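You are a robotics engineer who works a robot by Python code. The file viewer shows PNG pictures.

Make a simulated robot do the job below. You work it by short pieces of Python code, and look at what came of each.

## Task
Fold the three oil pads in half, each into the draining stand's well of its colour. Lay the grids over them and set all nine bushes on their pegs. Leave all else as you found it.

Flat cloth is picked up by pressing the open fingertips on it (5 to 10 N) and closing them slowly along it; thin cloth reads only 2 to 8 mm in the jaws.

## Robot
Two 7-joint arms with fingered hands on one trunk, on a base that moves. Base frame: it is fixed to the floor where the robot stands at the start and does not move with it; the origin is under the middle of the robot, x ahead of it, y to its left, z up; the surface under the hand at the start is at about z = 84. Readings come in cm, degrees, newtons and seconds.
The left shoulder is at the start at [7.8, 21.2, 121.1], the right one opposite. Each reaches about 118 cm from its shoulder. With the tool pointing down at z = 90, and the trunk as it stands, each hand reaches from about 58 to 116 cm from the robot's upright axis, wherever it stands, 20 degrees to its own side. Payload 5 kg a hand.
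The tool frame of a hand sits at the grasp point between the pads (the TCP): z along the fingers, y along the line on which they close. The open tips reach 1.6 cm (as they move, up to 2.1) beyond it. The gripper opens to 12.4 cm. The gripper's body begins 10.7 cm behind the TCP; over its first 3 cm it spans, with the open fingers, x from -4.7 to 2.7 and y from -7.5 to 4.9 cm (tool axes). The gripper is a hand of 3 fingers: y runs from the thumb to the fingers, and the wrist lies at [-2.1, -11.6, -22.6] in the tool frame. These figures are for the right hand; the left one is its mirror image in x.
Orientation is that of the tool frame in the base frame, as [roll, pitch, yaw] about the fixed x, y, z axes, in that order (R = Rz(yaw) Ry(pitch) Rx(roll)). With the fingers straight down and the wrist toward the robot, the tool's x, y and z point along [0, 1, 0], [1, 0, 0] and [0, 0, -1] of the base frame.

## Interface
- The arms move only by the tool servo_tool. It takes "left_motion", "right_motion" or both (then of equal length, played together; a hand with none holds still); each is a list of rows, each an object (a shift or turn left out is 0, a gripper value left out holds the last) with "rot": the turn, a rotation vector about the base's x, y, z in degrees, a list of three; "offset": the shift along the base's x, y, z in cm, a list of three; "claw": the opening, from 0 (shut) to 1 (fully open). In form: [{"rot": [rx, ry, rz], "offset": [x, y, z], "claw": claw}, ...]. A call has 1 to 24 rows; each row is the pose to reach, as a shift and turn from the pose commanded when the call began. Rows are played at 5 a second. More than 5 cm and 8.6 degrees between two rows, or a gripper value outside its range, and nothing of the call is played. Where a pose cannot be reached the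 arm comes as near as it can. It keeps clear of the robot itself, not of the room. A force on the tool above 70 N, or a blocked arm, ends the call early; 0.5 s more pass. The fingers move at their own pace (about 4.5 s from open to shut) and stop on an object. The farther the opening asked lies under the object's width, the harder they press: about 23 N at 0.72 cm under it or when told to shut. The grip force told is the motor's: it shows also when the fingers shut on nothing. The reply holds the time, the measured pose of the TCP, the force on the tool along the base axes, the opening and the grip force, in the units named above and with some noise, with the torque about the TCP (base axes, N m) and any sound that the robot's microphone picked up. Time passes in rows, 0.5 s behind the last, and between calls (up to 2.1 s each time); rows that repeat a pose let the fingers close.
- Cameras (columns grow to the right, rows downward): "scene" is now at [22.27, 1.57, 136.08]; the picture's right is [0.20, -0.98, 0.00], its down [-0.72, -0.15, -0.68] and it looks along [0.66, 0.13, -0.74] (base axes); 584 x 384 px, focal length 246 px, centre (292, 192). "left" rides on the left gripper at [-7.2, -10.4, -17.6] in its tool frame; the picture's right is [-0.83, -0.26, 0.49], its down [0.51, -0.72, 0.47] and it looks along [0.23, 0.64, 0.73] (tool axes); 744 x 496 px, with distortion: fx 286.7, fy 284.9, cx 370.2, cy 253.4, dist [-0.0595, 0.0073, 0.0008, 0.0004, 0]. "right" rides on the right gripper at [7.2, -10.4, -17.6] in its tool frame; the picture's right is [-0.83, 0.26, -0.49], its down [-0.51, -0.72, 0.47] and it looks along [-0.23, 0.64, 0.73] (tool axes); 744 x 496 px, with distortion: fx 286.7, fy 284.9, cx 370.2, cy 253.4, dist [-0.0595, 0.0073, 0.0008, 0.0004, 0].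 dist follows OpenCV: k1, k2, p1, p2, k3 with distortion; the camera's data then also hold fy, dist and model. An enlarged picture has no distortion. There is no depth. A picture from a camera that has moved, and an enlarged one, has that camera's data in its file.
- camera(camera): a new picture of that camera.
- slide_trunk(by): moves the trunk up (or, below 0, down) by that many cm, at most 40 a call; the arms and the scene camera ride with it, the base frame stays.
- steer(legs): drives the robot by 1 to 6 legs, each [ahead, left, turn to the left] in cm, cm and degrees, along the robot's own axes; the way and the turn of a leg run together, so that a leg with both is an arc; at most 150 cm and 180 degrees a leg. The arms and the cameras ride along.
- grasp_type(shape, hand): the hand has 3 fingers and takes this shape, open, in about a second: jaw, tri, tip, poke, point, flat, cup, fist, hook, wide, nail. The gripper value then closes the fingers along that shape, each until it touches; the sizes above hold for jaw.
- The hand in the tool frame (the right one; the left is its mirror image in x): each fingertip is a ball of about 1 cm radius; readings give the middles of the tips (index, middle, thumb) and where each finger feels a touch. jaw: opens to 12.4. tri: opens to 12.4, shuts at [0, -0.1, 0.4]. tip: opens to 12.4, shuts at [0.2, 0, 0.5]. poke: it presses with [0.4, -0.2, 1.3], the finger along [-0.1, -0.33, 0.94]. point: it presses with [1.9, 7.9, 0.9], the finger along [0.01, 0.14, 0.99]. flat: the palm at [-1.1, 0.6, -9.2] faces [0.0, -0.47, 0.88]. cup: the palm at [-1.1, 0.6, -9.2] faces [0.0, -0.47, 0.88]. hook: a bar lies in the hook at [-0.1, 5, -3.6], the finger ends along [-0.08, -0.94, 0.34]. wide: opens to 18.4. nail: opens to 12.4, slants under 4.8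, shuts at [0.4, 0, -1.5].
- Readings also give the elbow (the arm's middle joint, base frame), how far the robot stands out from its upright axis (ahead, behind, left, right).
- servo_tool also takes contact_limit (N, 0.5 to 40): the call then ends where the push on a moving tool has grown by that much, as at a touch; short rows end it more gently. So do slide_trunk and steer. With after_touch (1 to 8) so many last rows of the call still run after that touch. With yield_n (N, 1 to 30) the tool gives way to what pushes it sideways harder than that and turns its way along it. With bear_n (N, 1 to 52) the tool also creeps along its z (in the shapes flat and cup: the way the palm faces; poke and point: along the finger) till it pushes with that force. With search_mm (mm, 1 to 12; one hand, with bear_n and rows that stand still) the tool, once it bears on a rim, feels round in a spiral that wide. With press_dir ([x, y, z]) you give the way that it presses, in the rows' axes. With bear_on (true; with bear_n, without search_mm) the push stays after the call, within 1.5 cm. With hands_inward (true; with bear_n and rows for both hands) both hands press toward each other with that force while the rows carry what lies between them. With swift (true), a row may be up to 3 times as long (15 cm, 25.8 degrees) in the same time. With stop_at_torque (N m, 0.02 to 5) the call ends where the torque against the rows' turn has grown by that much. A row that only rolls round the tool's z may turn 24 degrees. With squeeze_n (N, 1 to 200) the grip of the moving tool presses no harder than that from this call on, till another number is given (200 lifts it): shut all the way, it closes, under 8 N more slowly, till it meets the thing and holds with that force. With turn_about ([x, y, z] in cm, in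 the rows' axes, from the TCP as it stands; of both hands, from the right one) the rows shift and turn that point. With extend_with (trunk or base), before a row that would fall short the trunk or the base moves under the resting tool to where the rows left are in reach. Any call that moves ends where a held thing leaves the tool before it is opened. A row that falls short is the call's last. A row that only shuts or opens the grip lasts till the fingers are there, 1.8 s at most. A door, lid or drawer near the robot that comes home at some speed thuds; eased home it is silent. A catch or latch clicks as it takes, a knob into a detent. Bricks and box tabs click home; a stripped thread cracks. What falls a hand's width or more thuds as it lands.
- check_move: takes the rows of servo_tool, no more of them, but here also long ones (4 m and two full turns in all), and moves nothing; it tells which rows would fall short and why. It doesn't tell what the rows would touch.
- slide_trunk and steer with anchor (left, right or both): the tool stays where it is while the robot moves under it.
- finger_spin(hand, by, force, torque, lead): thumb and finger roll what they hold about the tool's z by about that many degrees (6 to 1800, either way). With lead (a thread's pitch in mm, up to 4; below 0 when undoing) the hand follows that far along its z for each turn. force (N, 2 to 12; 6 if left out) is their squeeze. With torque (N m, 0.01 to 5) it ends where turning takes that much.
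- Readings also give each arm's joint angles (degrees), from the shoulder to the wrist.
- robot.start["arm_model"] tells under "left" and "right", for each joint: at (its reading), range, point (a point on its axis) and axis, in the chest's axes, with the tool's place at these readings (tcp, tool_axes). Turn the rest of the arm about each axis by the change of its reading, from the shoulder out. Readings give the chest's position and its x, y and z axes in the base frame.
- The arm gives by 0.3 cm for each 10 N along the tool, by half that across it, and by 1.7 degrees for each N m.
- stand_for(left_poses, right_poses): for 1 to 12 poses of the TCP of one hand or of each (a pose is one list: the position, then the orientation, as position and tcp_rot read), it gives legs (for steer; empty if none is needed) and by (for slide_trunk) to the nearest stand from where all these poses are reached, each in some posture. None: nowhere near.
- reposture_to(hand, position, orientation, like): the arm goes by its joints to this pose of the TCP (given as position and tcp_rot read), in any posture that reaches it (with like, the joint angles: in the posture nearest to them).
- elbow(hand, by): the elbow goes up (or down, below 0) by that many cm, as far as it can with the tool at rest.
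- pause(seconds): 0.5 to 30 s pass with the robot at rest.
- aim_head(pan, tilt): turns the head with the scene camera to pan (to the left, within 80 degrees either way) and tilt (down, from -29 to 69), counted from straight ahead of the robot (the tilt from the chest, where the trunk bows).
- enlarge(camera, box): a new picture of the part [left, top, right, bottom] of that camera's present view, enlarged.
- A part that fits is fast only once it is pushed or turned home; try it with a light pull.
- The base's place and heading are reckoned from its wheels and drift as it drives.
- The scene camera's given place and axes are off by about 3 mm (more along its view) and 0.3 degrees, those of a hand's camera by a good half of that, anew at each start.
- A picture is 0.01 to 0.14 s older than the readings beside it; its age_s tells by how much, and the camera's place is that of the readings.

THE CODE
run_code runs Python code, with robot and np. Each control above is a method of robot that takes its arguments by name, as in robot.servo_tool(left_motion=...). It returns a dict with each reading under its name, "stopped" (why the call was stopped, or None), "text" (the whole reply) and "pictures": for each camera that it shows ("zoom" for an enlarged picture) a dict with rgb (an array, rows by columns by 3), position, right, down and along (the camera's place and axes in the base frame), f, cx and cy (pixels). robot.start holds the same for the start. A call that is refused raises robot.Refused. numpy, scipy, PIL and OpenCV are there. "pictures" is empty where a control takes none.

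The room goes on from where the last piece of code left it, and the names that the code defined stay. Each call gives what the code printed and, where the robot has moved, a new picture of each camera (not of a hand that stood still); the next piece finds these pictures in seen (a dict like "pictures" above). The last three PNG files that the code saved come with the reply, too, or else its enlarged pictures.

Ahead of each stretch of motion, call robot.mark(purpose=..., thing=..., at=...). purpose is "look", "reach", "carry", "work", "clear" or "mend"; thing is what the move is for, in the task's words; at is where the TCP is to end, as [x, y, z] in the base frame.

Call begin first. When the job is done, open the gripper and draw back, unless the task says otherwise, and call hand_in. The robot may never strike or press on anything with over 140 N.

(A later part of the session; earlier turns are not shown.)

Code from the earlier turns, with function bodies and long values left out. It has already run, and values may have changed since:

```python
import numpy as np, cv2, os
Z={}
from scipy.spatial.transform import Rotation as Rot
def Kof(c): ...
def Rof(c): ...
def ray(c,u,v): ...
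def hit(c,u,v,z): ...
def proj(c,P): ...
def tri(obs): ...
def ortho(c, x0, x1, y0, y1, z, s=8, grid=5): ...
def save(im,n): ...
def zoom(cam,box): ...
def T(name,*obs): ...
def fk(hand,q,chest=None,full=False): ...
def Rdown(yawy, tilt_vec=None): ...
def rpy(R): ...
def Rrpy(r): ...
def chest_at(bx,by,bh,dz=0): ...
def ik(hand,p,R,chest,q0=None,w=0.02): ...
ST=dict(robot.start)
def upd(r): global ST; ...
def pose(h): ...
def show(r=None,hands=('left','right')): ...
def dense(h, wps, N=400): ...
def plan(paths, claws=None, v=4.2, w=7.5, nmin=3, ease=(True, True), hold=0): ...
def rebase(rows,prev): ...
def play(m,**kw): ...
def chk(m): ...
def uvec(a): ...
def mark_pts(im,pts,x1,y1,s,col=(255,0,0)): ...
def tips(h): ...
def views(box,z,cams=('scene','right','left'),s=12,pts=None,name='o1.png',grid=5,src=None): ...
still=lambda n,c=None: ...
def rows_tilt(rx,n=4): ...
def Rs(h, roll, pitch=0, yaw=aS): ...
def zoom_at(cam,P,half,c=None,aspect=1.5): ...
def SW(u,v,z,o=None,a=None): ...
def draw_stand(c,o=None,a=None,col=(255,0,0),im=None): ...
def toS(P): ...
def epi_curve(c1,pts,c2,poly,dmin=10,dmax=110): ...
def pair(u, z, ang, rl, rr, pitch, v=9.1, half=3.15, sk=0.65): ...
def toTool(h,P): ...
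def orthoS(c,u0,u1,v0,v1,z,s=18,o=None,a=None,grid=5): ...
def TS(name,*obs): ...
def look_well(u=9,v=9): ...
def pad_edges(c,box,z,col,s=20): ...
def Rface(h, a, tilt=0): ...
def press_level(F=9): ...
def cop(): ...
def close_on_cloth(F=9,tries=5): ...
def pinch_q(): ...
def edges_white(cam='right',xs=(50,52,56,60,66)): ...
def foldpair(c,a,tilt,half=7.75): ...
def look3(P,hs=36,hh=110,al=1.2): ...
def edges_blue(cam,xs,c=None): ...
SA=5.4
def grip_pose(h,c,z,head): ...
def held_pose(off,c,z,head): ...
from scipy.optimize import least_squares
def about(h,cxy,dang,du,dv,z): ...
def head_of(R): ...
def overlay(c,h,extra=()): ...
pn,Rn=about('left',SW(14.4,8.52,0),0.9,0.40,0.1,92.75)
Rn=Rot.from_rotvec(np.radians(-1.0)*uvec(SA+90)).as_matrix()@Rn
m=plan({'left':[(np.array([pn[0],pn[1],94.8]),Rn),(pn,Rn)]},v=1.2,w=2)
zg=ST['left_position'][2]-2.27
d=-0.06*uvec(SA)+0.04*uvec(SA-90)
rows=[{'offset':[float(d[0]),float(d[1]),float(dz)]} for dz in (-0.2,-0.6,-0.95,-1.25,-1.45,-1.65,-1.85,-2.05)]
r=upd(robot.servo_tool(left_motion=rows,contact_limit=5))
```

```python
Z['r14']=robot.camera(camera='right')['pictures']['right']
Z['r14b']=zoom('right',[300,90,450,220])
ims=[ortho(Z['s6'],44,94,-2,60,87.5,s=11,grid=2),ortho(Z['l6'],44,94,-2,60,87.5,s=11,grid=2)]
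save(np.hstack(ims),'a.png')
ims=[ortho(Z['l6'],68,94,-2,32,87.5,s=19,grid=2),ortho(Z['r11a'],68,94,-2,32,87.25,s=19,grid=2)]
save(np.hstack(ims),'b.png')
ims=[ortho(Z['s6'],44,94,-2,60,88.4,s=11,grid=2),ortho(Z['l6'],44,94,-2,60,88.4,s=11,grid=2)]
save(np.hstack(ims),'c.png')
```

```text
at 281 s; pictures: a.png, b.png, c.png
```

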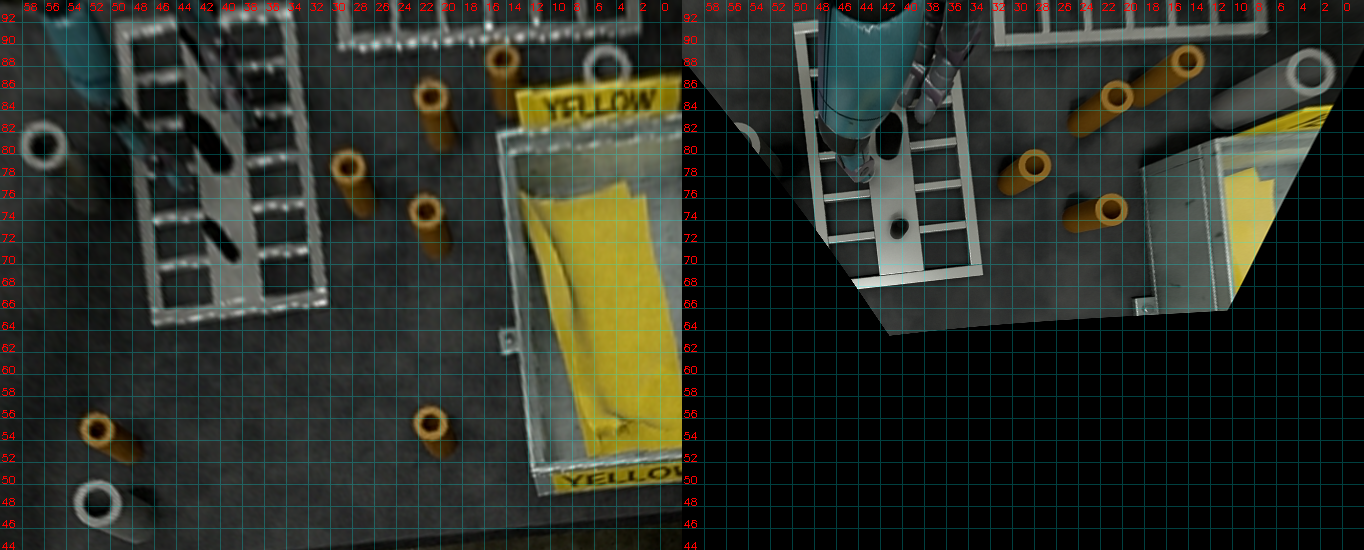

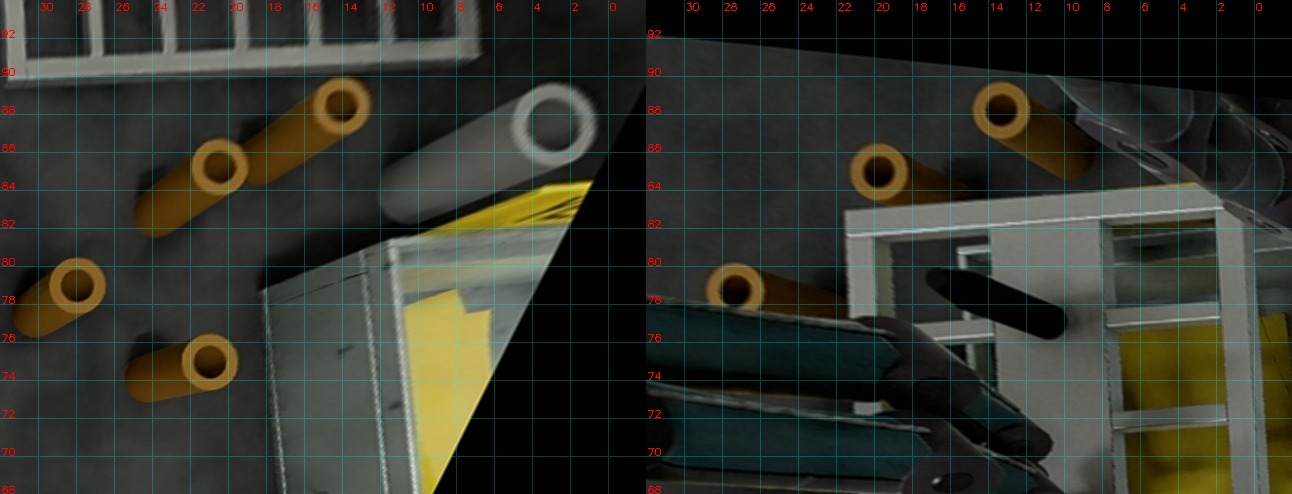

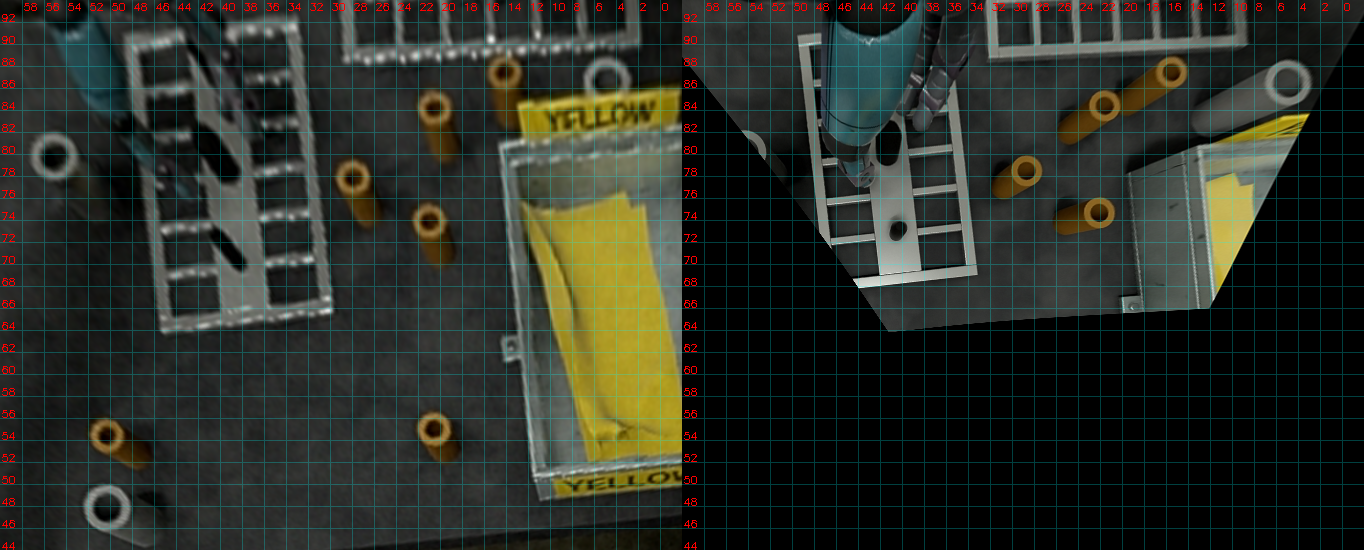

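```python
B={'O1':(74.85,20.9),'O2':(85.1,20.3),'O3':(88.35,13.8),'O4':(78.8,27.9),'O5':(55.1,50.8),'O6':(55.7,20.5),'G1':(86.5,4.5),'G2':(80.0,54.6),'G3':(48.0,49.9)}
PEG={w+k:SW(14.75+du,v,0)[:2] for w,v in (('y',8.65),('w',26.45),('b',44.25)) for k,du in (('N',-8.8),('M',0),('F',8.8))}
print({k:np.round(v,1) for k,v in PEG.items()})
def reach(h,xy,z,hd):
    p,R=grip_pose(h,xy,z,hd); p0,R0=pose(h)
    rr=robot.check_move(**{h+'_motion':[{'offset':list(map(float,p-p0)),'rot':list(map(float,np.degrees(Rot.from_matrix(R@R0.T).as_rotvec())))}]})
    return 'every row' in rr['text']
for k in ('O5','G3','G2','O6','O4','O1'):
    print('left',k,[hd for hd in (-100,-85,-70,-55,-40,-25,-10,5) if reach('left',B[k],87,hd)])
for k in ('yN','yM','yF','wN','wM','wF'):
    print('left',k,[hd for hd in (-100,-85,-70,-55,-40,-25) if reach('left',PEG[k],92,hd) and reach('left',PEG[k],99,hd)])
for k in ('G1','O3','O2','O1','O4','O6'):
    print('right',k,[hd for hd in (110,95,80,65,50,35,20) if reach('right',B[k],87,hd)])
for k in ('bN','bM','bF','wN','wM','wF','yF'):
    print('right',k,[hd for hd in (110,95,80,65,50,35) if reach('right',PEG[k],92,hd) and reach('right',PEG[k],99,hd)])
```

```text
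{'yN': array([57.2,  2.4]), 'yM': array([66. ,  3.2]), 'yF': array([74.8,  4.1]), 'wN': array([ 58.9, -15.3]), 'wM': array([ 67.7, -14.5]), 'wF': array([ 76.4, -13.7]), 'bN': array([ 60.6, -33. ]), 'bM': array([ 69.3, -32.2]), 'bF': array([ 78.1, -31.4])}
left O5 [-100, -85, -70, -55, -40, -25, -10, 5]
left G3 [-100, -85, -70, -55, -40, -25, -10, 5]
left G2 [-100, -85, -70, -55, -40, -25, -10, 5]
left O6 [-100, -85, -70, -55, -40, -25]
left O4 [-100, -85, -70, -55, -40, -25, -10, 5]
left O1 [-100, -85, -70, -55, -40, -25, -10, 5]
left yN [-100, -85, -70, -55, -40, -25]
left yM [-100, -85, -70, -55, -40, -25]
left yF [-100, -85, -70, -55, -40, -25]
left wN [-100, -85, -70, -55, -40, -25]
left wM [-100, -85, -70, -55, -40, -25]
left wF [-100, -85, -70, -55, -40, -25]
right G1 [110, 95, 80, 65, 50, 35, 20]
right O3 [110, 95, 80, 65, 50, 35, 20]
right O2 [110, 95, 80, 65, 50, 35, 20]
right O1 [110, 95, 80, 65]
right O4 [110, 95, 80, 65, 50]
right O6 []
right bN [110, 95, 80, 65, 50, 35]
right bM [110, 95, 80, 65, 50, 35]
right bF [110, 95, 80, 65, 50, 35]
right wN [110, 95, 80, 65, 50, 35]
right wM [110, 95, 80, 65, 50, 35]
right wF [110, 95, 80, 65, 50, 35]
right yF [110, 95, 80, 65, 50, 35]
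at 281 s; pictures: scene
```

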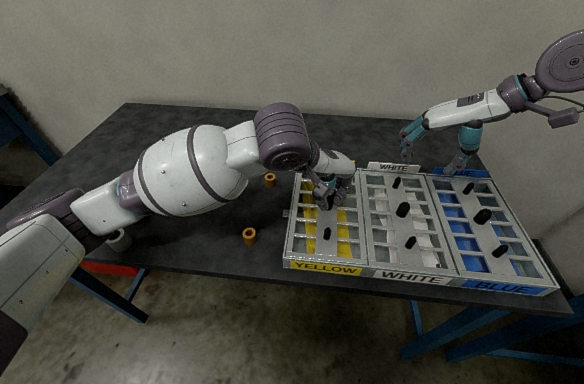

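```python
pL,RL=pose('left')
robot.mark(purpose='clear',thing='grid in the yellow well',at=[float(x) for x in pL])
r=upd(robot.servo_tool(left_motion=[{'claw':0.53}])); show(r,('left',))
pR,RR=pose('right'); pL,RL=pose('left')
hR,RgR=grip_pose('right',B['G1'],92.0,85); hL,RgL=grip_pose('left',B['G2'],91.5,-60)
pathL=[(pL+[0,0,4.2],RL),(pL+[1.0,4.0,7.3],Rdown(-42)),(np.array([74.,32,98]),Rdown(-52)),(hL+[-0.6,-2.2,2.5],RgL),(hL,RgL)]
pathR=[(pR+[0.3,0.5,0],Rdown(72.5)),(pR+[2.0,3.0,0],Rdown(74)),(np.array([82.5,-4.0,99.0]),Rdown(81)),(hR+[-0.3,-0.8,3.5],RgR),(hR,RgR)]
m=plan({'left':pathL,'right':pathR},claws={'right':0.53}); c=chk(m)
def meas(h,xy,z,rad,half=4.5,s=60,name=None,label=''):
    cz=zoom_at(h,np.array([xy[0],xy[1],z]),75)
    x0,x1,y0,y1=round(xy[0])-half,round(xy[0])+half,round(xy[1])-half,round(xy[1])+half
    im=ortho(cz,x0,x1,y0,y1,z,s=s,grid=1)
    for r_ in np.atleast_1d(rad):
        cv2.circle(im,(int(round((y1-xy[1])*s)),int(round((x1-xy[0])*s))),int(round(r_*s)),(0,255,0),1)
    cv2.putText(im,'%s %s (%.2f,%.2f)'%(h,label,xy[0],xy[1]),(30,im.shape[0]-8),0,0.5,(255,255,0),1)
    if name: Z[name]=cz
    return im
if 'every row' in c['text']:
    robot.mark(purpose='reach',thing='grey bushes',at=[float(x) for x in hL])
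    r=play(m); show(r)
    save(np.hstack([meas('left',B['G2'],88.35,(2.1,1.4),label='G2'),meas('right',B['G1'],88.35,(2.1,1.4),label='G1')]),'a.png')
```

```text
left p [65.85, 2.96, 91.13] r [179.2, -0.7, 50.0] F [-0.1, 0.4, -0.1] T [-0.07, -0.02, -0.01] w 6.4 g 0.1 q [80.5, 37.8, -56.7, 126.2, 47.9, -80.5, 31.5]
base [4.64, 2.3, 1.2] t 283.0
  > left_mean force: [-0.01, 0.22, -0.3]
  > right_mean force: [-0.25, -0.17, 0.07]
  > left joints allow a turn about the tool's z of: [210.0, -120.0]
17 rows: every row is in reach
left fingertips at the last pose, as now bent (base frame): [[81.1, 50.6, 91.0], [83.2, 51.7, 91.0], [77.5, 58.5, 91.2]]
right fingertips at the last pose, as now bent (base frame): [[85.7, 8.7, 91.5], [88.2, 8.6, 91.5], [85.8, -0.1, 91.7]]
left p [79.71, 54.55, 91.47] r [-179.8, 0.1, 30.2] F [0.0, -0.1, -0.3] T [-0.01, -0.02, 0.01] w 6.44 g 0.1 q [78.9, 61.0, -36.8, 75.9, 98.5, -80.1, -56.5]
right p [86.19, 4.3, 91.96] r [179.8, 0.0, 175.1] F [-0.1, -0.1, 0.2] T [-0.02, -0.03, 0.01] w 6.54 g 0.1 q [101.8, 27.8, -69.6, 78.2, 95.7, -68.9, -40.4]
base [4.64, 2.29, 1.2] t 286.8
  > left joints allow a turn about the tool's z of: [120.0, -210.0]
  > right joints allow a turn about the tool's z of: [200.0, -130.0]
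at 287 s; pictures: scene, right, left, a.png
```

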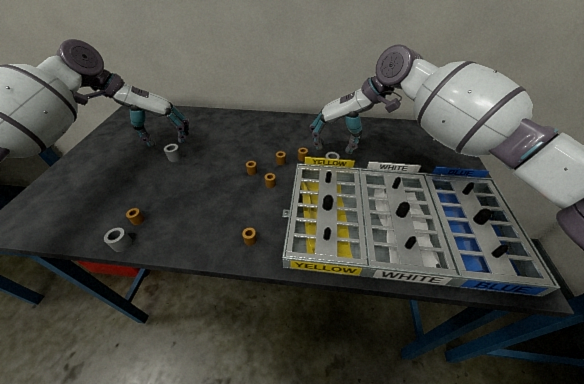

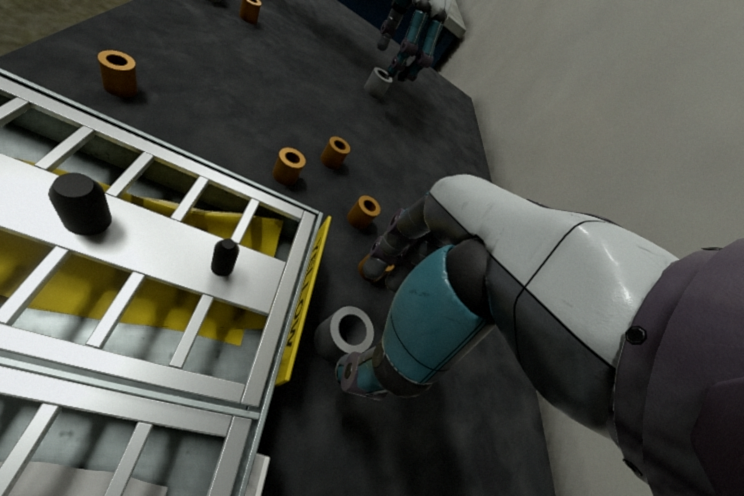

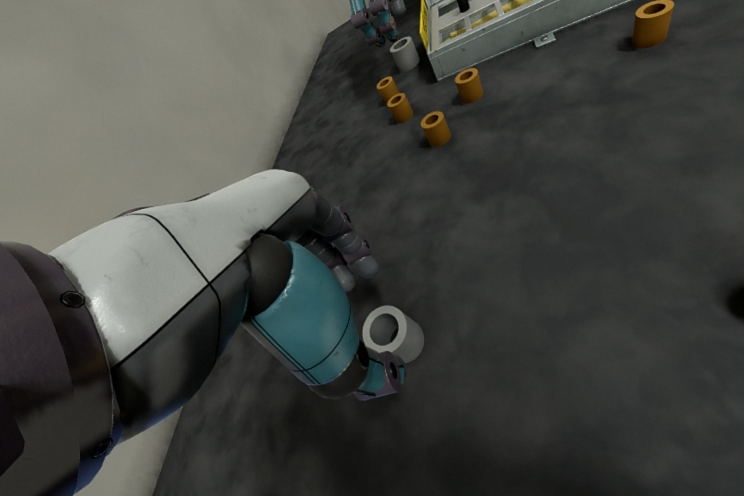

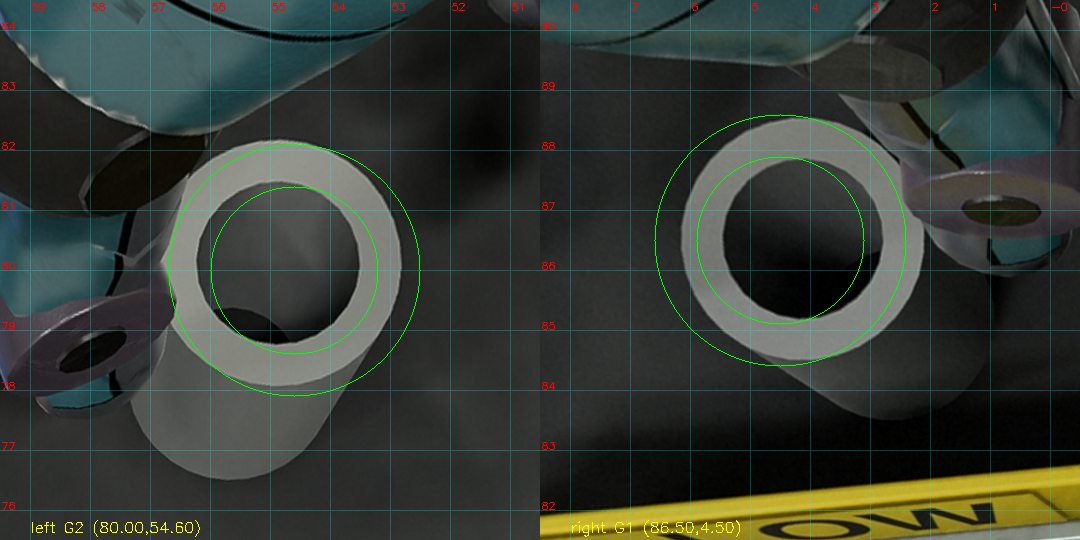

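```python
def descend_close(tg,claw0,claw1,sq=10):
    paths={}
    for h,(xy,z,hd) in tg.items():
        p,R=grip_pose(h,xy,z,hd); p0,_=pose(h)
        paths[h]=[(np.array([p[0],p[1],z+0.62*(p0[2]-z)]),R),(p,R)]
    m=plan(paths,v=1.5,w=3,claws={h:claw0[h] for h in tg})
    r=play(m,contact_limit=8)
    if r['stopped']: show(r,tuple(tg)); return r
    r=upd(robot.servo_tool(**{h+'_motion':[{'claw':float(c)} for c in np.linspace(claw0[h]-0.06,claw1[h],6)]+[{'claw':float(claw1[h])}] for h in tg},squeeze_n=sq))
    show(r,tuple(tg))
    for h in tg: print(h,ST[h+'_touch'],ST[h+'_fingertips'])
    return r
robot.mark(purpose='reach',thing='grey bushes',at=[float(x) for x in grip_pose('left',(80.12,54.87),87.5,-60)[0]])
r=descend_close({'left':((80.12,54.87),87.5,-60),'right':((86.52,4.13),87.25,85)},{'left':0.53,'right':0.53},{'left':0.2,'right':0.2},sq=12)
```

```text
left p [79.81, 54.91, 87.53] r [179.9, 0.1, 29.9] F [1.1, -0.5, -0.1] T [-0.07, 0.03, -0.02] w 3.64 g 11.9 q [76.1, 60.0, -36.6, 74.1, 98.3, -78.0, -59.5]
right p [86.26, 4.1, 87.38] r [-179.8, 0.2, 175.1] F [-0.9, 1.6, 1.0] T [0.0, -0.06, -0.02] w 3.39 g 12.4 q [98.7, 27.4, -69.9, 77.1, 93.8, -67.0, -42.5]
base [4.64, 2.3, 1.2] t 292.9
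  > left_mean force: [0.23, -0.02, -0.07]
  > right_mean force: [-0.54, 0.61, 0.37]
  > left joints allow a turn about the tool's z of: [120.0, -210.0]
  > right joints allow a turn about the tool's z of: [200.0, -130.0]
left [[-0.52, 1.99, 0.51], [1.16, 2.19, 0.5], [0.07, -1.82, 0.31]] [[-1.01, 2.6, 0.41], [1.56, 2.75, 0.53], [-0.07, -2.67, 0.27]]
right [[0.63, 2.03, 0.51], [-1.21, 2.14, 0.49], [-0.08, -1.83, 0.38]] [[0.83, 2.69, 0.46], [-1.59, 2.79, 0.5], [-0.01, -2.54, 0.34]]
at 293 s; pictures: scene, right, left
```

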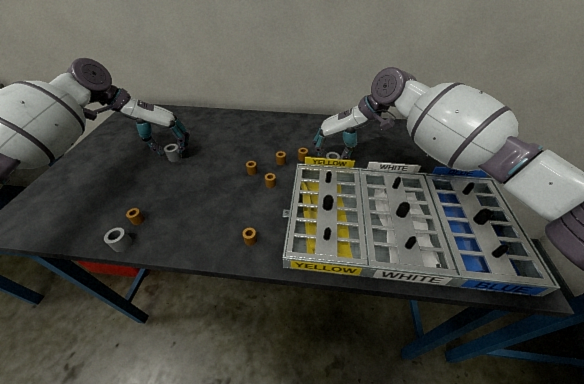

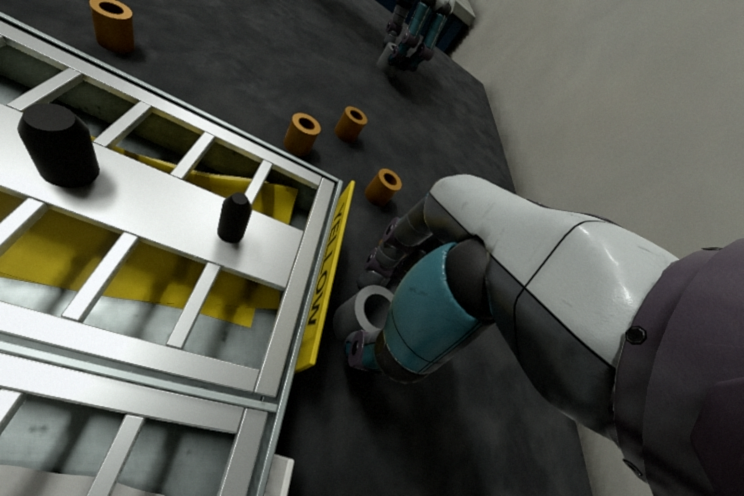

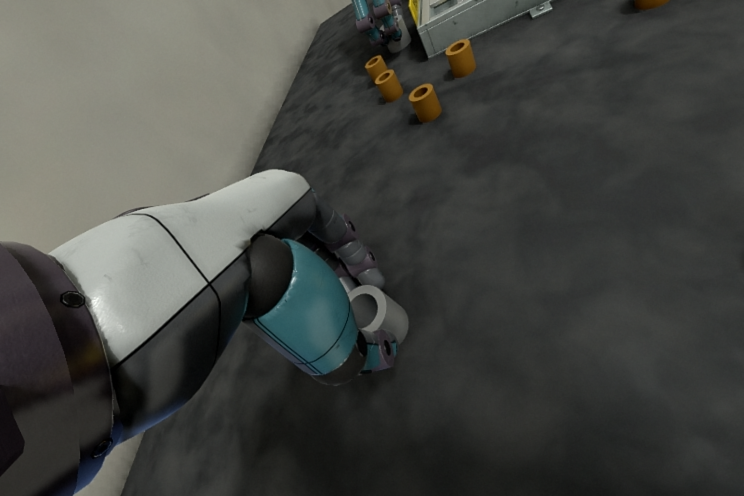

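```python
HOLD={}
def centre_from_touch(h,rad):
    P=np.array([t[:2] for t in ST[h+'_touch'] if t is not None])
    s=least_squares(lambda c:np.linalg.norm(P-c,axis=1)-rad,[0,0.1]); return s.x
def note_hold(h,rad,H):
    c=centre_from_touch(h,rad); bias={'left':np.array([-0.1,0.12]),'right':np.array([0.04,0.12])}[h]
    HOLD[h]={'off':np.r_[c+bias,0],'dz':ST[h+'_position'][2]-84.05,'rad':rad,'H':H}; print(h,HOLD[h])
note_hold('left',2.03,4.3); note_hold('right',2.03,4.3)
PL={'yM':np.array([66.16,3.01])}; PR={'bM':np.array([69.22,-31.99])}
def carry_path(h,peg,hd,zc=99.5,gap=0.8,lift=5.5):
    p0,R0=pose(h); h0=head_of(R0)
    pf,Rf=held_pose(HOLD[h]['off'],peg,92.7+gap+HOLD[h]['dz'],hd)
    d=pf-p0; d[2]=0; L=np.linalg.norm(d); e=d/L
    def at(s,z,f): 
        q=p0+e*s; q[2]=z; return (q,Rdown(h0+(hd-h0)*f))
    return [at(0,p0[2]+lift,0),at(min(3.0,L*0.12),zc-1.8,0.08),at(L*0.5,zc+0.4,0.55),at(L-2.2,zc-0.6,0.97),(pf,Rf)]
def check_place(h,peg,prad,label=''):
    p,R=pose(h); Hd=HOLD[h]; c=p+R@Hd['off']; ztop=p[2]-Hd['dz']+Hd['H']
    cz=zoom_at(h,np.array([peg[0],peg[1],92.0]),80); Z['cp_'+h]=cz
    out=[]
    for xy,z,rads,lab in ((c[:2],ztop,(Hd['rad'],Hd['rad']*(0.67 if Hd['rad']>1.8 else 0.6)),'bush'),(peg,89.0,(prad,),'peg')):
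        half=4; s=70; x0,x1,y0,y1=round(xy[0])-half,round(xy[0])+half,round(xy[1])-half,round(xy[1])+half
        im=ortho(cz,x0,x1,y0,y1,z,s=s,grid=1)
        if lab=='peg': im=(255*(im/255.)**0.7).astype(np.uint8)
        for r_ in rads: cv2.circle(im,(int(round((y1-xy[1])*s*16)),int(round((x1-xy[0])*s*16))),int(round(r_*s*16)),(0,255,0),1,cv2.LINE_AA,4)
        cv2.putText(im,'%s %s %s (%.2f,%.2f)'%(h,label,lab,xy[0],xy[1]),(30,im.shape[0]-8),0,0.5,(255,255,0),1)
        out.append(im)
    return np.hstack(out)
paths={'left':carry_path('left',PL['yM'],-62),'right':carry_path('right',PR['bM'],88,lift=7.5)}
m=plan(paths,v=4.0); c=chk(m)
if 'every row' in c['text']:
    robot.mark(purpose='carry',thing='grey bushes',at=[float(x) for x in paths['left'][-1][0]])
    r=play(m); show(r); print(ST['left_touch'],ST['right_touch'])
    save(check_place('left',PL['yM'],1.26,'yM'),'a.png'); save(check_place('right',PR['bM'],1.26,'bM'),'b.png')
```

```text
left {'off': array([0.39, 0.34, 0.  ]), 'dz': 3.480000000000004, 'rad': 2.03, 'H': 4.3}
right {'off': array([-0.33,  0.36,  0.  ]), 'dz': 3.3299999999999983, 'rad': 2.03, 'H': 4.3}
19 rows: every row is in reach
left fingertips at the last pose, as now bent (base frame): [[66.1, 0.5, 96.4], [68.4, 1.5, 96.5], [64.3, 5.4, 96.7]]
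right fingertips at the last pose, as now bent (base frame): [[68.1, -29.7, 96.2], [70.6, -29.7, 96.2], [68.8, -35.0, 96.4]]
left p [65.72, 3.1, 96.96] r [-179.9, -0.1, 28.1] F [0.1, 0.6, -2.3] T [-0.1, 0.03, -0.03] w 3.64 g 11.3 q [86.0, 37.9, -52.9, 121.8, 68.9, -78.8, 8.1]
right p [68.97, -32.37, 96.71] r [-179.9, -0.1, 177.6] F [-0.2, 0.1, -2.1] T [-0.05, -0.02, 0.01] w 3.5 g 12.1 q [92.0, 70.8, -58.9, 102.5, 114.1, -77.2, -59.4]
base [4.64, 2.3, 1.2] t 297.2
  > left joints allow a turn about the tool's z of: [190.0, -140.0]
  > right joints allow a turn about the tool's z of: [200.0, -130.0]
[[-0.5, 2.02, 0.46], [1.2, 2.22, 0.5], [0.0, -1.84, 0.29]] [[0.66, 2.0, 0.54], [-1.2, 2.11, 0.38], [-0.17, -1.72, 0.29]]
at 297 s; pictures: scene, right, left, a.png, b.png
```

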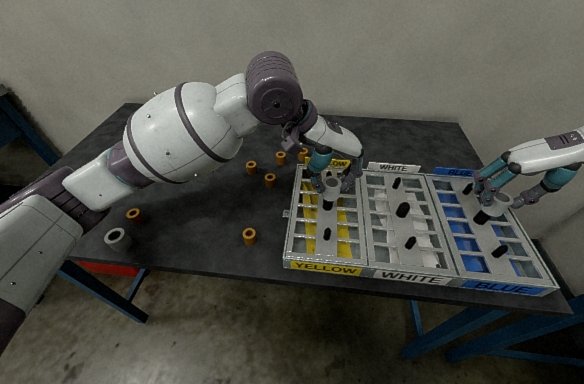

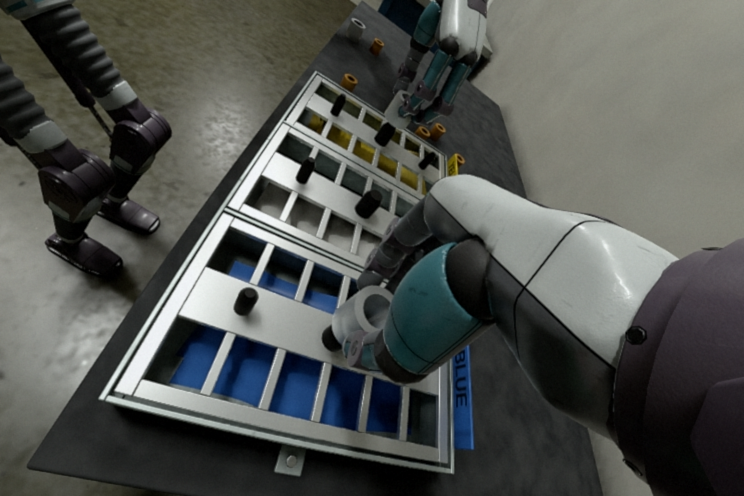

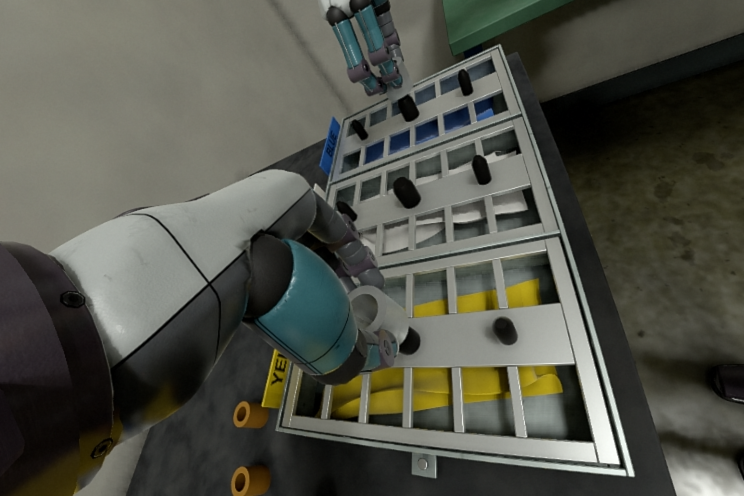

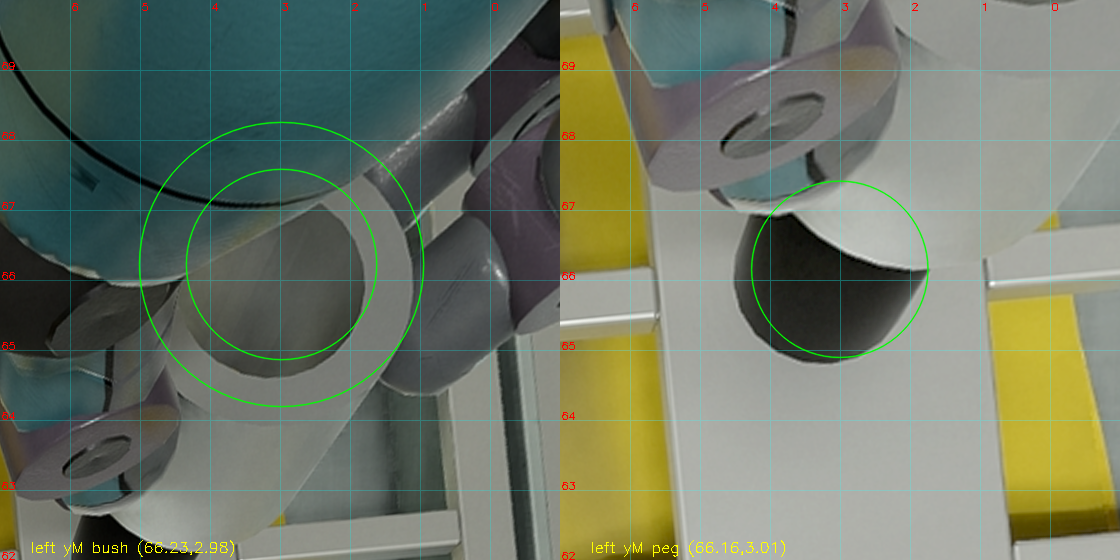

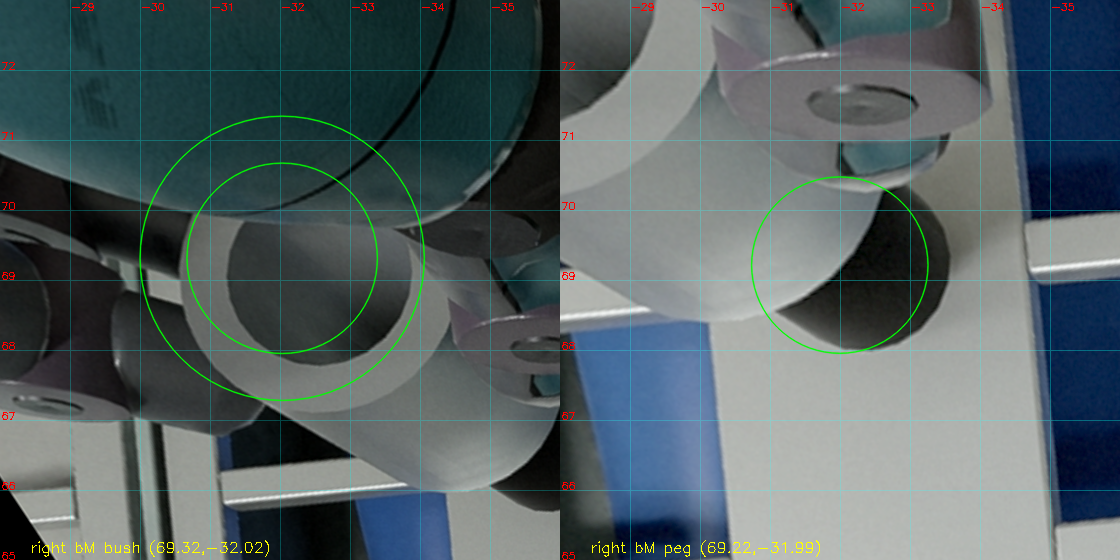

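```python
def check_place(h,peg,prad,label='',other=True):
    p,R=pose(h); Hd=HOLD[h]; c=p+R@Hd['off']; dzf={'left':0.0,'right':-0.35}[h]; zb=p[2]-Hd['dz']+dzf
    cz=zoom_at(h,np.array([peg[0],peg[1],92.0]),70); Z['cp_'+h]=cz
    out=[]
    for xy,z,rads,lab in ((c[:2],zb,(Hd['rad'],),'bush bottom'),(peg,89.0+dzf,(prad,),'peg')):
        half=3; s=70; x0,x1,y0,y1=round(xy[0])-half,round(xy[0])+half,round(xy[1])-half,round(xy[1])+half
        im=ortho(cz,x0,x1,y0,y1,z,s=s,grid=1)
        im=(255*(im/255.)**0.8).astype(np.uint8)
        for r_ in rads: cv2.circle(im,(int(round((y1-xy[1])*s*16)),int(round((x1-xy[0])*s*16))),int(round(r_*s*16)),(0,255,0),1,cv2.LINE_AA,4)
        cv2.putText(im,'%s %s %s (%.2f,%.2f)'%(h,label,lab,xy[0],xy[1]),(20,im.shape[0]-8),0,0.45,(255,255,0),1)
        out.append(im)
    # rectified side views (vertical plane through the peg) from the other cameras
    P0=np.array([peg[0],peg[1],0.])
    for cam in (['scene']+([{'left':'right','right':'left'}[h]] if other else [])):
        cf=robot.camera(camera=cam)['pictures'][cam]; u,v=proj(cf,P0+[0,0,93])[0]; Hh,Ww=cf['rgb'].shape[:2]
        if not(0<u<Ww and 0<v<Hh): continue
        cs=zoom_at(cam,P0+[0,0,93],32 if cam=='scene' else 48,c=cf)
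        d=P0-np.array(cs['position']); d[2]=0; d/=np.linalg.norm(d); e=np.array([d[1],-d[0],0]); s=35
        A,Zz=np.meshgrid((np.arange(8*s)+.5)/s-4, 98.5-(np.arange(12*s)+.5)/s)
        uv=proj(cs,P0+A.reshape(-1,1)*e+Zz.reshape(-1,1)*np.array([0,0,1.])).astype(np.float32)
        im=cv2.remap(np.ascontiguousarray(cs['rgb']),uv[:,0].reshape(A.shape),uv[:,1].reshape(A.shape),cv2.INTER_CUBIC)
        im=(255*(im/255.)**0.7).astype(np.uint8); ov=im.copy()
        for a in range(-3,4): cv2.line(ov,(int((a+4)*s),0),(int((a+4)*s),im.shape[0]),(0,255,255),1)
        im=cv2.addWeighted(im,0.8,ov,0.2,0)
        cv2.putText(im,'%s right=(%.2f,%.2f)'%(cam,e[0],e[1]),(3,im.shape[0]-8),0,0.45,(255,255,0),1); out.append(im)
    return np.hstack(out)
save(check_place('left',PL['yM'],1.26,'yM'),'a.png'); save(check_place('right',PR['bM'],1.26,'bM'),'b.png')
```

```text
at 297 s; pictures: a.png, b.png
```

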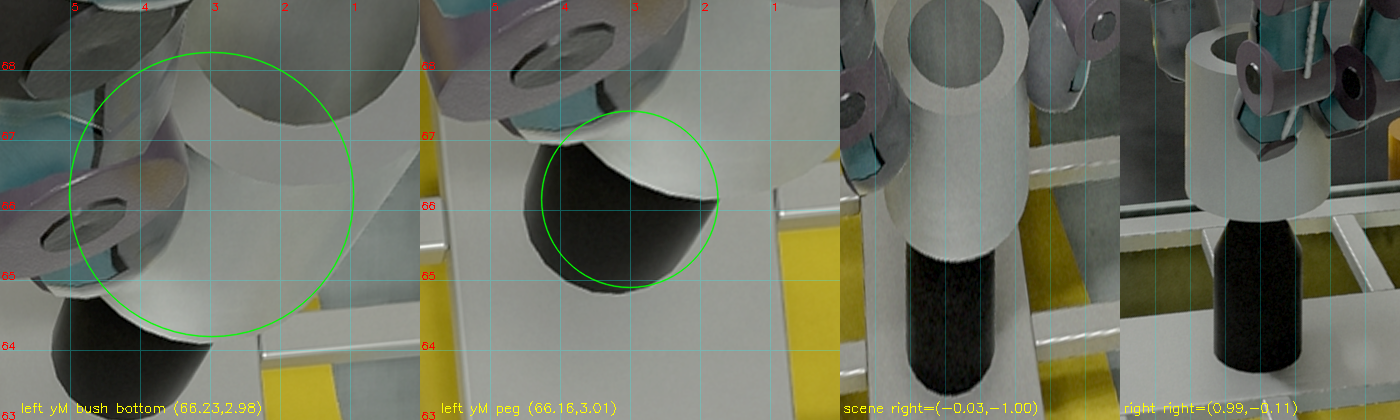

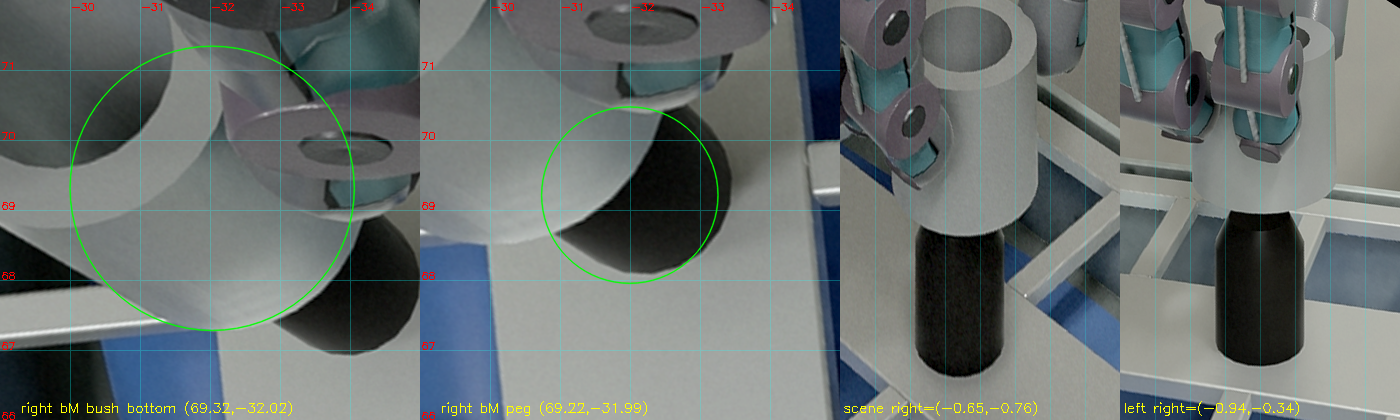

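```python
def lower(tg,lim=5):
    # tg: {hand:(dx,dy)}; down to 0.25 under the expected seat
    m={}
    for h,(dx,dy) in tg.items():
        p,_=pose(h); zs=84.05+HOLD[h]['dz']+4.88; D=p[2]-(zs-0.3)
        fr=[0.04,0.14,0.26,0.38,0.50,0.62,0.73,0.82,0.89,0.94,0.97,1.0]
        m[h+'_motion']=[{'offset':[dx,dy,float(-D*f)]} for f in fr]
        print(h,'seat expected',round(zs,2))
    r=upd(robot.servo_tool(**m,contact_limit=lim)); show(r,tuple(tg)); return r
r=lower({'left':(-0.03,0.23),'right':(0.03,0.1)})
```

```text
left seat expected 92.41
right seat expected 92.26
left p [65.64, 3.33, 92.18] r [180.0, -0.1, 28.1] F [-0.1, 0.2, -1.0] T [-0.05, 0.01, 0.0] w 3.64 g 12.4 q [82.0, 38.8, -54.3, 121.4, 65.5, -75.5, 6.2]
right p [68.95, -32.27, 92.02] r [180.0, -0.1, 178.0] F [-0.5, -0.3, -1.1] T [0.05, -0.04, 0.0] w 3.53 g 11.7 q [90.0, 70.7, -61.8, 101.8, 113.2, -73.5, -62.4]
base [4.64, 2.3, 1.2] t 300.3
  > left joints allow a turn about the tool's z of: [190.0, -140.0]
  > right joints allow a turn about the tool's z of: [200.0, -130.0]
at 300 s; pictures: scene, right, left
```

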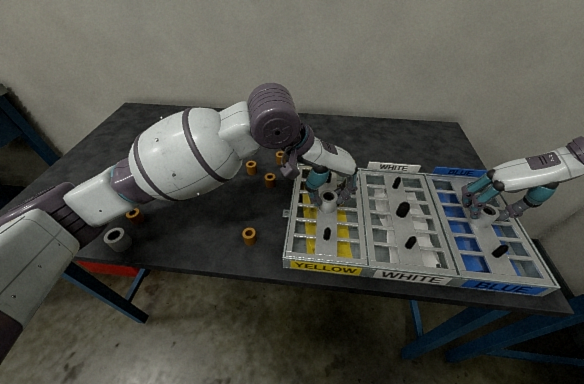

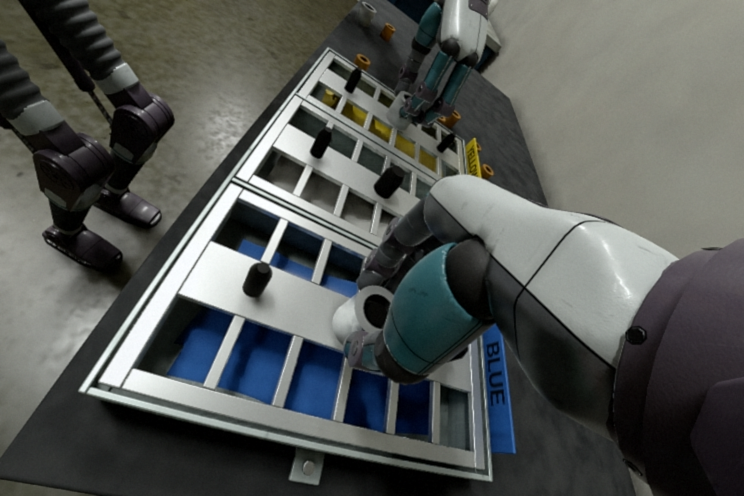

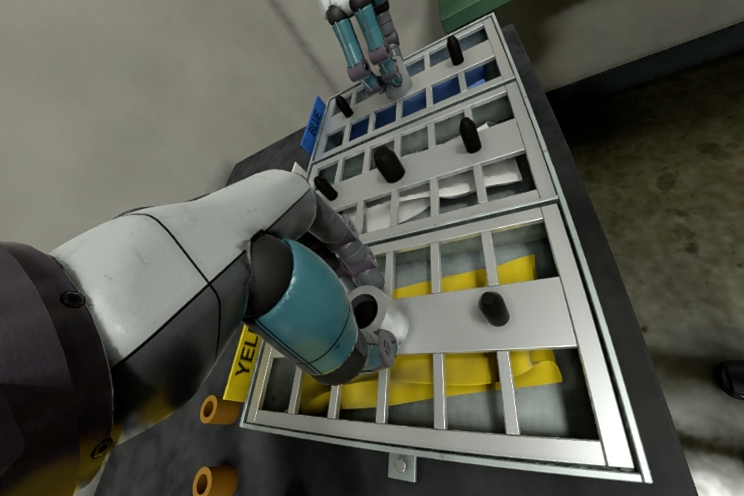

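```python
def release(cl,thing):
    p=pose(next(iter(cl)))[0]
    robot.mark(purpose='clear',thing=thing,at=[float(x) for x in p])
    r=upd(robot.servo_tool(**{h+'_motion':[{'claw':float(c)}] for h,c in cl.items()})); show(r,tuple(cl)); return r
def reach_path(h,xy,zh,hd,zc=98.0,drop=3.0):
    p0,R0=pose(h); h0=head_of(R0); pf,Rf=grip_pose(h,xy,zh,hd)
    d=pf-p0; d[2]=0; L=np.linalg.norm(d); e=d/L
    def at(s,z,f):
        q=p0+e*s; q[2]=z; return (q,Rdown(h0+(hd-h0)*f))
    return [at(0,p0[2]+3.4,0),at(min(3.0,L*0.12),zc-0.6,0.06),at(L*0.55,zc,0.6),at(L-drop,zh+3.0,0.97),(pf,Rf)]
BR={'O3':(88.25,13.35),'O2':(85.0,19.8),'O1':(74.7,20.35)}
BL={'G3':(48.0,50.0),'O5':(55.1,50.9),'O6':(55.7,20.6),'O4':(78.95,27.95)}
release({'left':0.53,'right':0.48},'grey bushes')
paths={'left':reach_path('left',BL['G3'],91.3,-68),'right':reach_path('right',BR['O3'],90.3,74,drop=1.6)}
m=plan(paths,claws={'right':(0.48,0.435,0.3,0.6)}); c=chk(m)
if 'every row' in c['text']:
    robot.mark(purpose='reach',thing='grey bush and orange bush',at=[float(x) for x in paths['left'][-1][0]])
    r=play(m); show(r)
    save(np.vstack([np.hstack([meas('left',BL['G3'],88.0,(2.03,1.36),label='G3 top',s=50),meas('right',BR['O3'],86.9,(1.5,0.9),label='O3 top',s=50)]),
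                    np.hstack([meas('left',BL['G3'],84.05,(2.03,),label='G3 foot',s=50),meas('right',BR['O3'],83.7,(1.5,),label='O3 foot',s=50)])]),'a.png')
```

```text
left p [65.62, 3.38, 92.06] r [180.0, -0.2, 28.1] F [-0.3, 0.0, -0.4] T [-0.03, -0.05, 0.02] w 6.33 g 0.1 q [81.9, 38.9, -54.3, 121.4, 65.5, -75.4, 6.1]
right p [68.95, -32.28, 92.01] r [180.0, -0.1, 178.0] F [-0.2, -0.3, 0.3] T [0.02, -0.05, -0.01] w 5.88 g 0.0 q [90.0, 70.6, -61.8, 101.8, 113.2, -73.5, -62.4]
base [4.64, 2.3, 1.2] t 301.8
  > left_mean force: [0.08, -0.41, 0.16]
  > right_mean force: [-0.24, -0.12, 0.21]
  > left joints allow a turn about the tool's z of: [190.0, -140.0]
  > right joints allow a turn about the tool's z of: [200.0, -130.0]
17 rows: every row is in reach
left fingertips at the last pose, as now bent (base frame): [[48.6, 45.8, 90.8], [50.8, 46.7, 90.8], [46.1, 54.1, 91.0]]
right fingertips at the last pose, as now bent (base frame): [[88.2, 17.3, 89.8], [90.5, 16.7, 89.8], [86.8, 9.4, 89.9]]
left p [47.73, 50.07, 91.32] r [180.0, -0.1, 21.7] F [0.2, 0.2, -0.1] T [-0.04, 0.02, -0.02] w 6.47 g 0.1 q [65.4, 107.5, -57.4, 121.3, 131.4, -48.1, -73.7]
right p [87.91, 13.29, 90.28] r [180.0, -0.1, 163.8] F [-0.2, 0.2, 0.3] T [-0.06, -0.04, 0.01] w 5.39 g 0.0 q [102.3, 19.9, -72.5, 74.8, 86.0, -62.4, -24.2]
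base [4.64, 2.3, 1.2] t 305.8
  > left joints allow a turn about the tool's z of: [150.0, -80.0]
  > right joints allow a turn about the tool's z of: [200.0, -80.0]
at 306 s; pictures: scene, right, left, a.png
```

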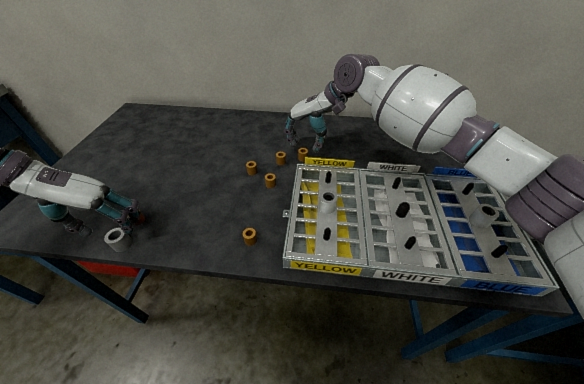

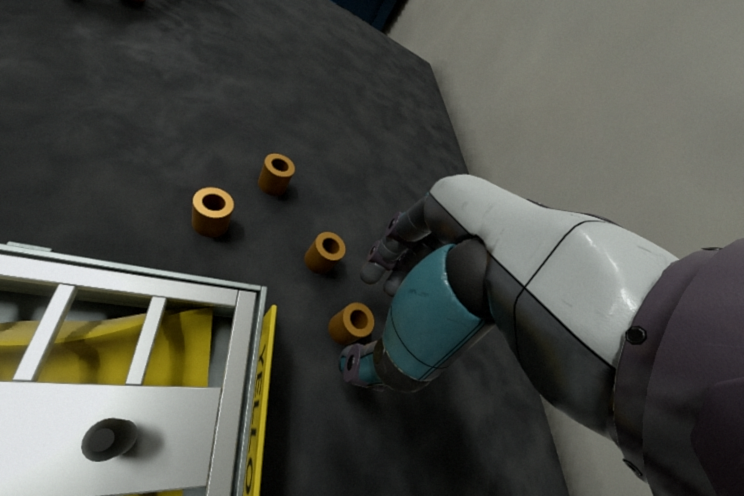

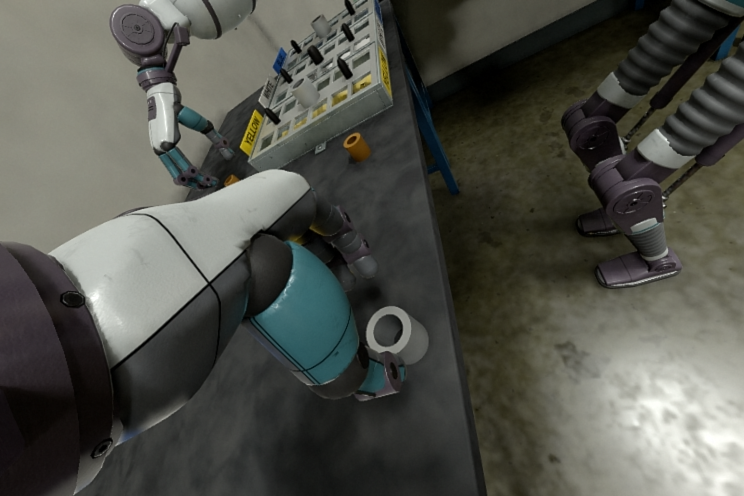

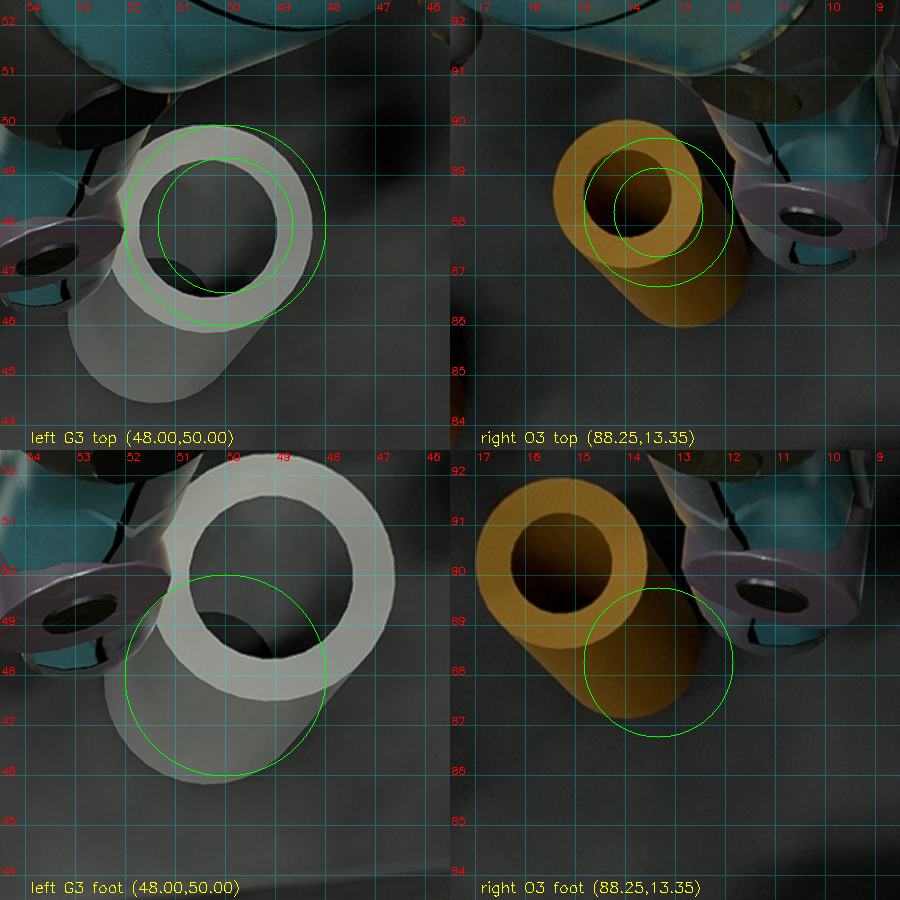

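```python
robot.mark(purpose='reach',thing='grey bush and orange bush',at=[float(x) for x in grip_pose('left',(47.92,50.33),87.3,-68)[0]])
r=descend_close({'left':((47.92,50.33),87.3,-68),'right':((88.52,13.9),86.3,74)},{'left':0.53,'right':0.435},{'left':0.2,'right':0.11},sq=12)
```

```text
left p [47.58, 50.32, 87.28] r [-179.9, -0.1, 22.2] F [-1.1, 1.1, -0.1] T [-0.06, -0.01, 0.02] w 3.57 g 12.3 q [63.9, 105.5, -60.4, 120.3, 130.0, -44.6, -75.5]
right p [88.34, 13.79, 86.31] r [180.0, -0.1, 163.8] F [0.1, -0.5, 0.3] T [-0.02, -0.01, 0.0] w 2.62 g 7.0 q [99.7, 18.7, -72.7, 72.3, 84.7, -60.4, -26.3]
base [4.64, 2.3, 1.2] t 311.7
  > left_mean force: [-0.27, 0.58, -0.17]
  > right_mean force: [-0.23, 0.1, 0.54]
  > left joints allow a turn about the tool's z of: [150.0, -40.0]
  > right joints allow a turn about the tool's z of: [190.0, -70.0]
left [[-0.46, 1.94, 0.37], [1.18, 1.94, 0.41], [0.03, -1.93, 0.32]] [[-0.91, 2.55, 0.4], [1.56, 2.63, 0.4], [-0.03, -2.73, 0.3]]
right [[0.62, 1.4, 0.54], None, [-0.07, -1.3, 0.33]] [[0.92, 2.07, 0.49], [-1.5, 2.12, 0.35], [-0.02, -2.18, 0.26]]
at 312 s; pictures: scene, right, left
```

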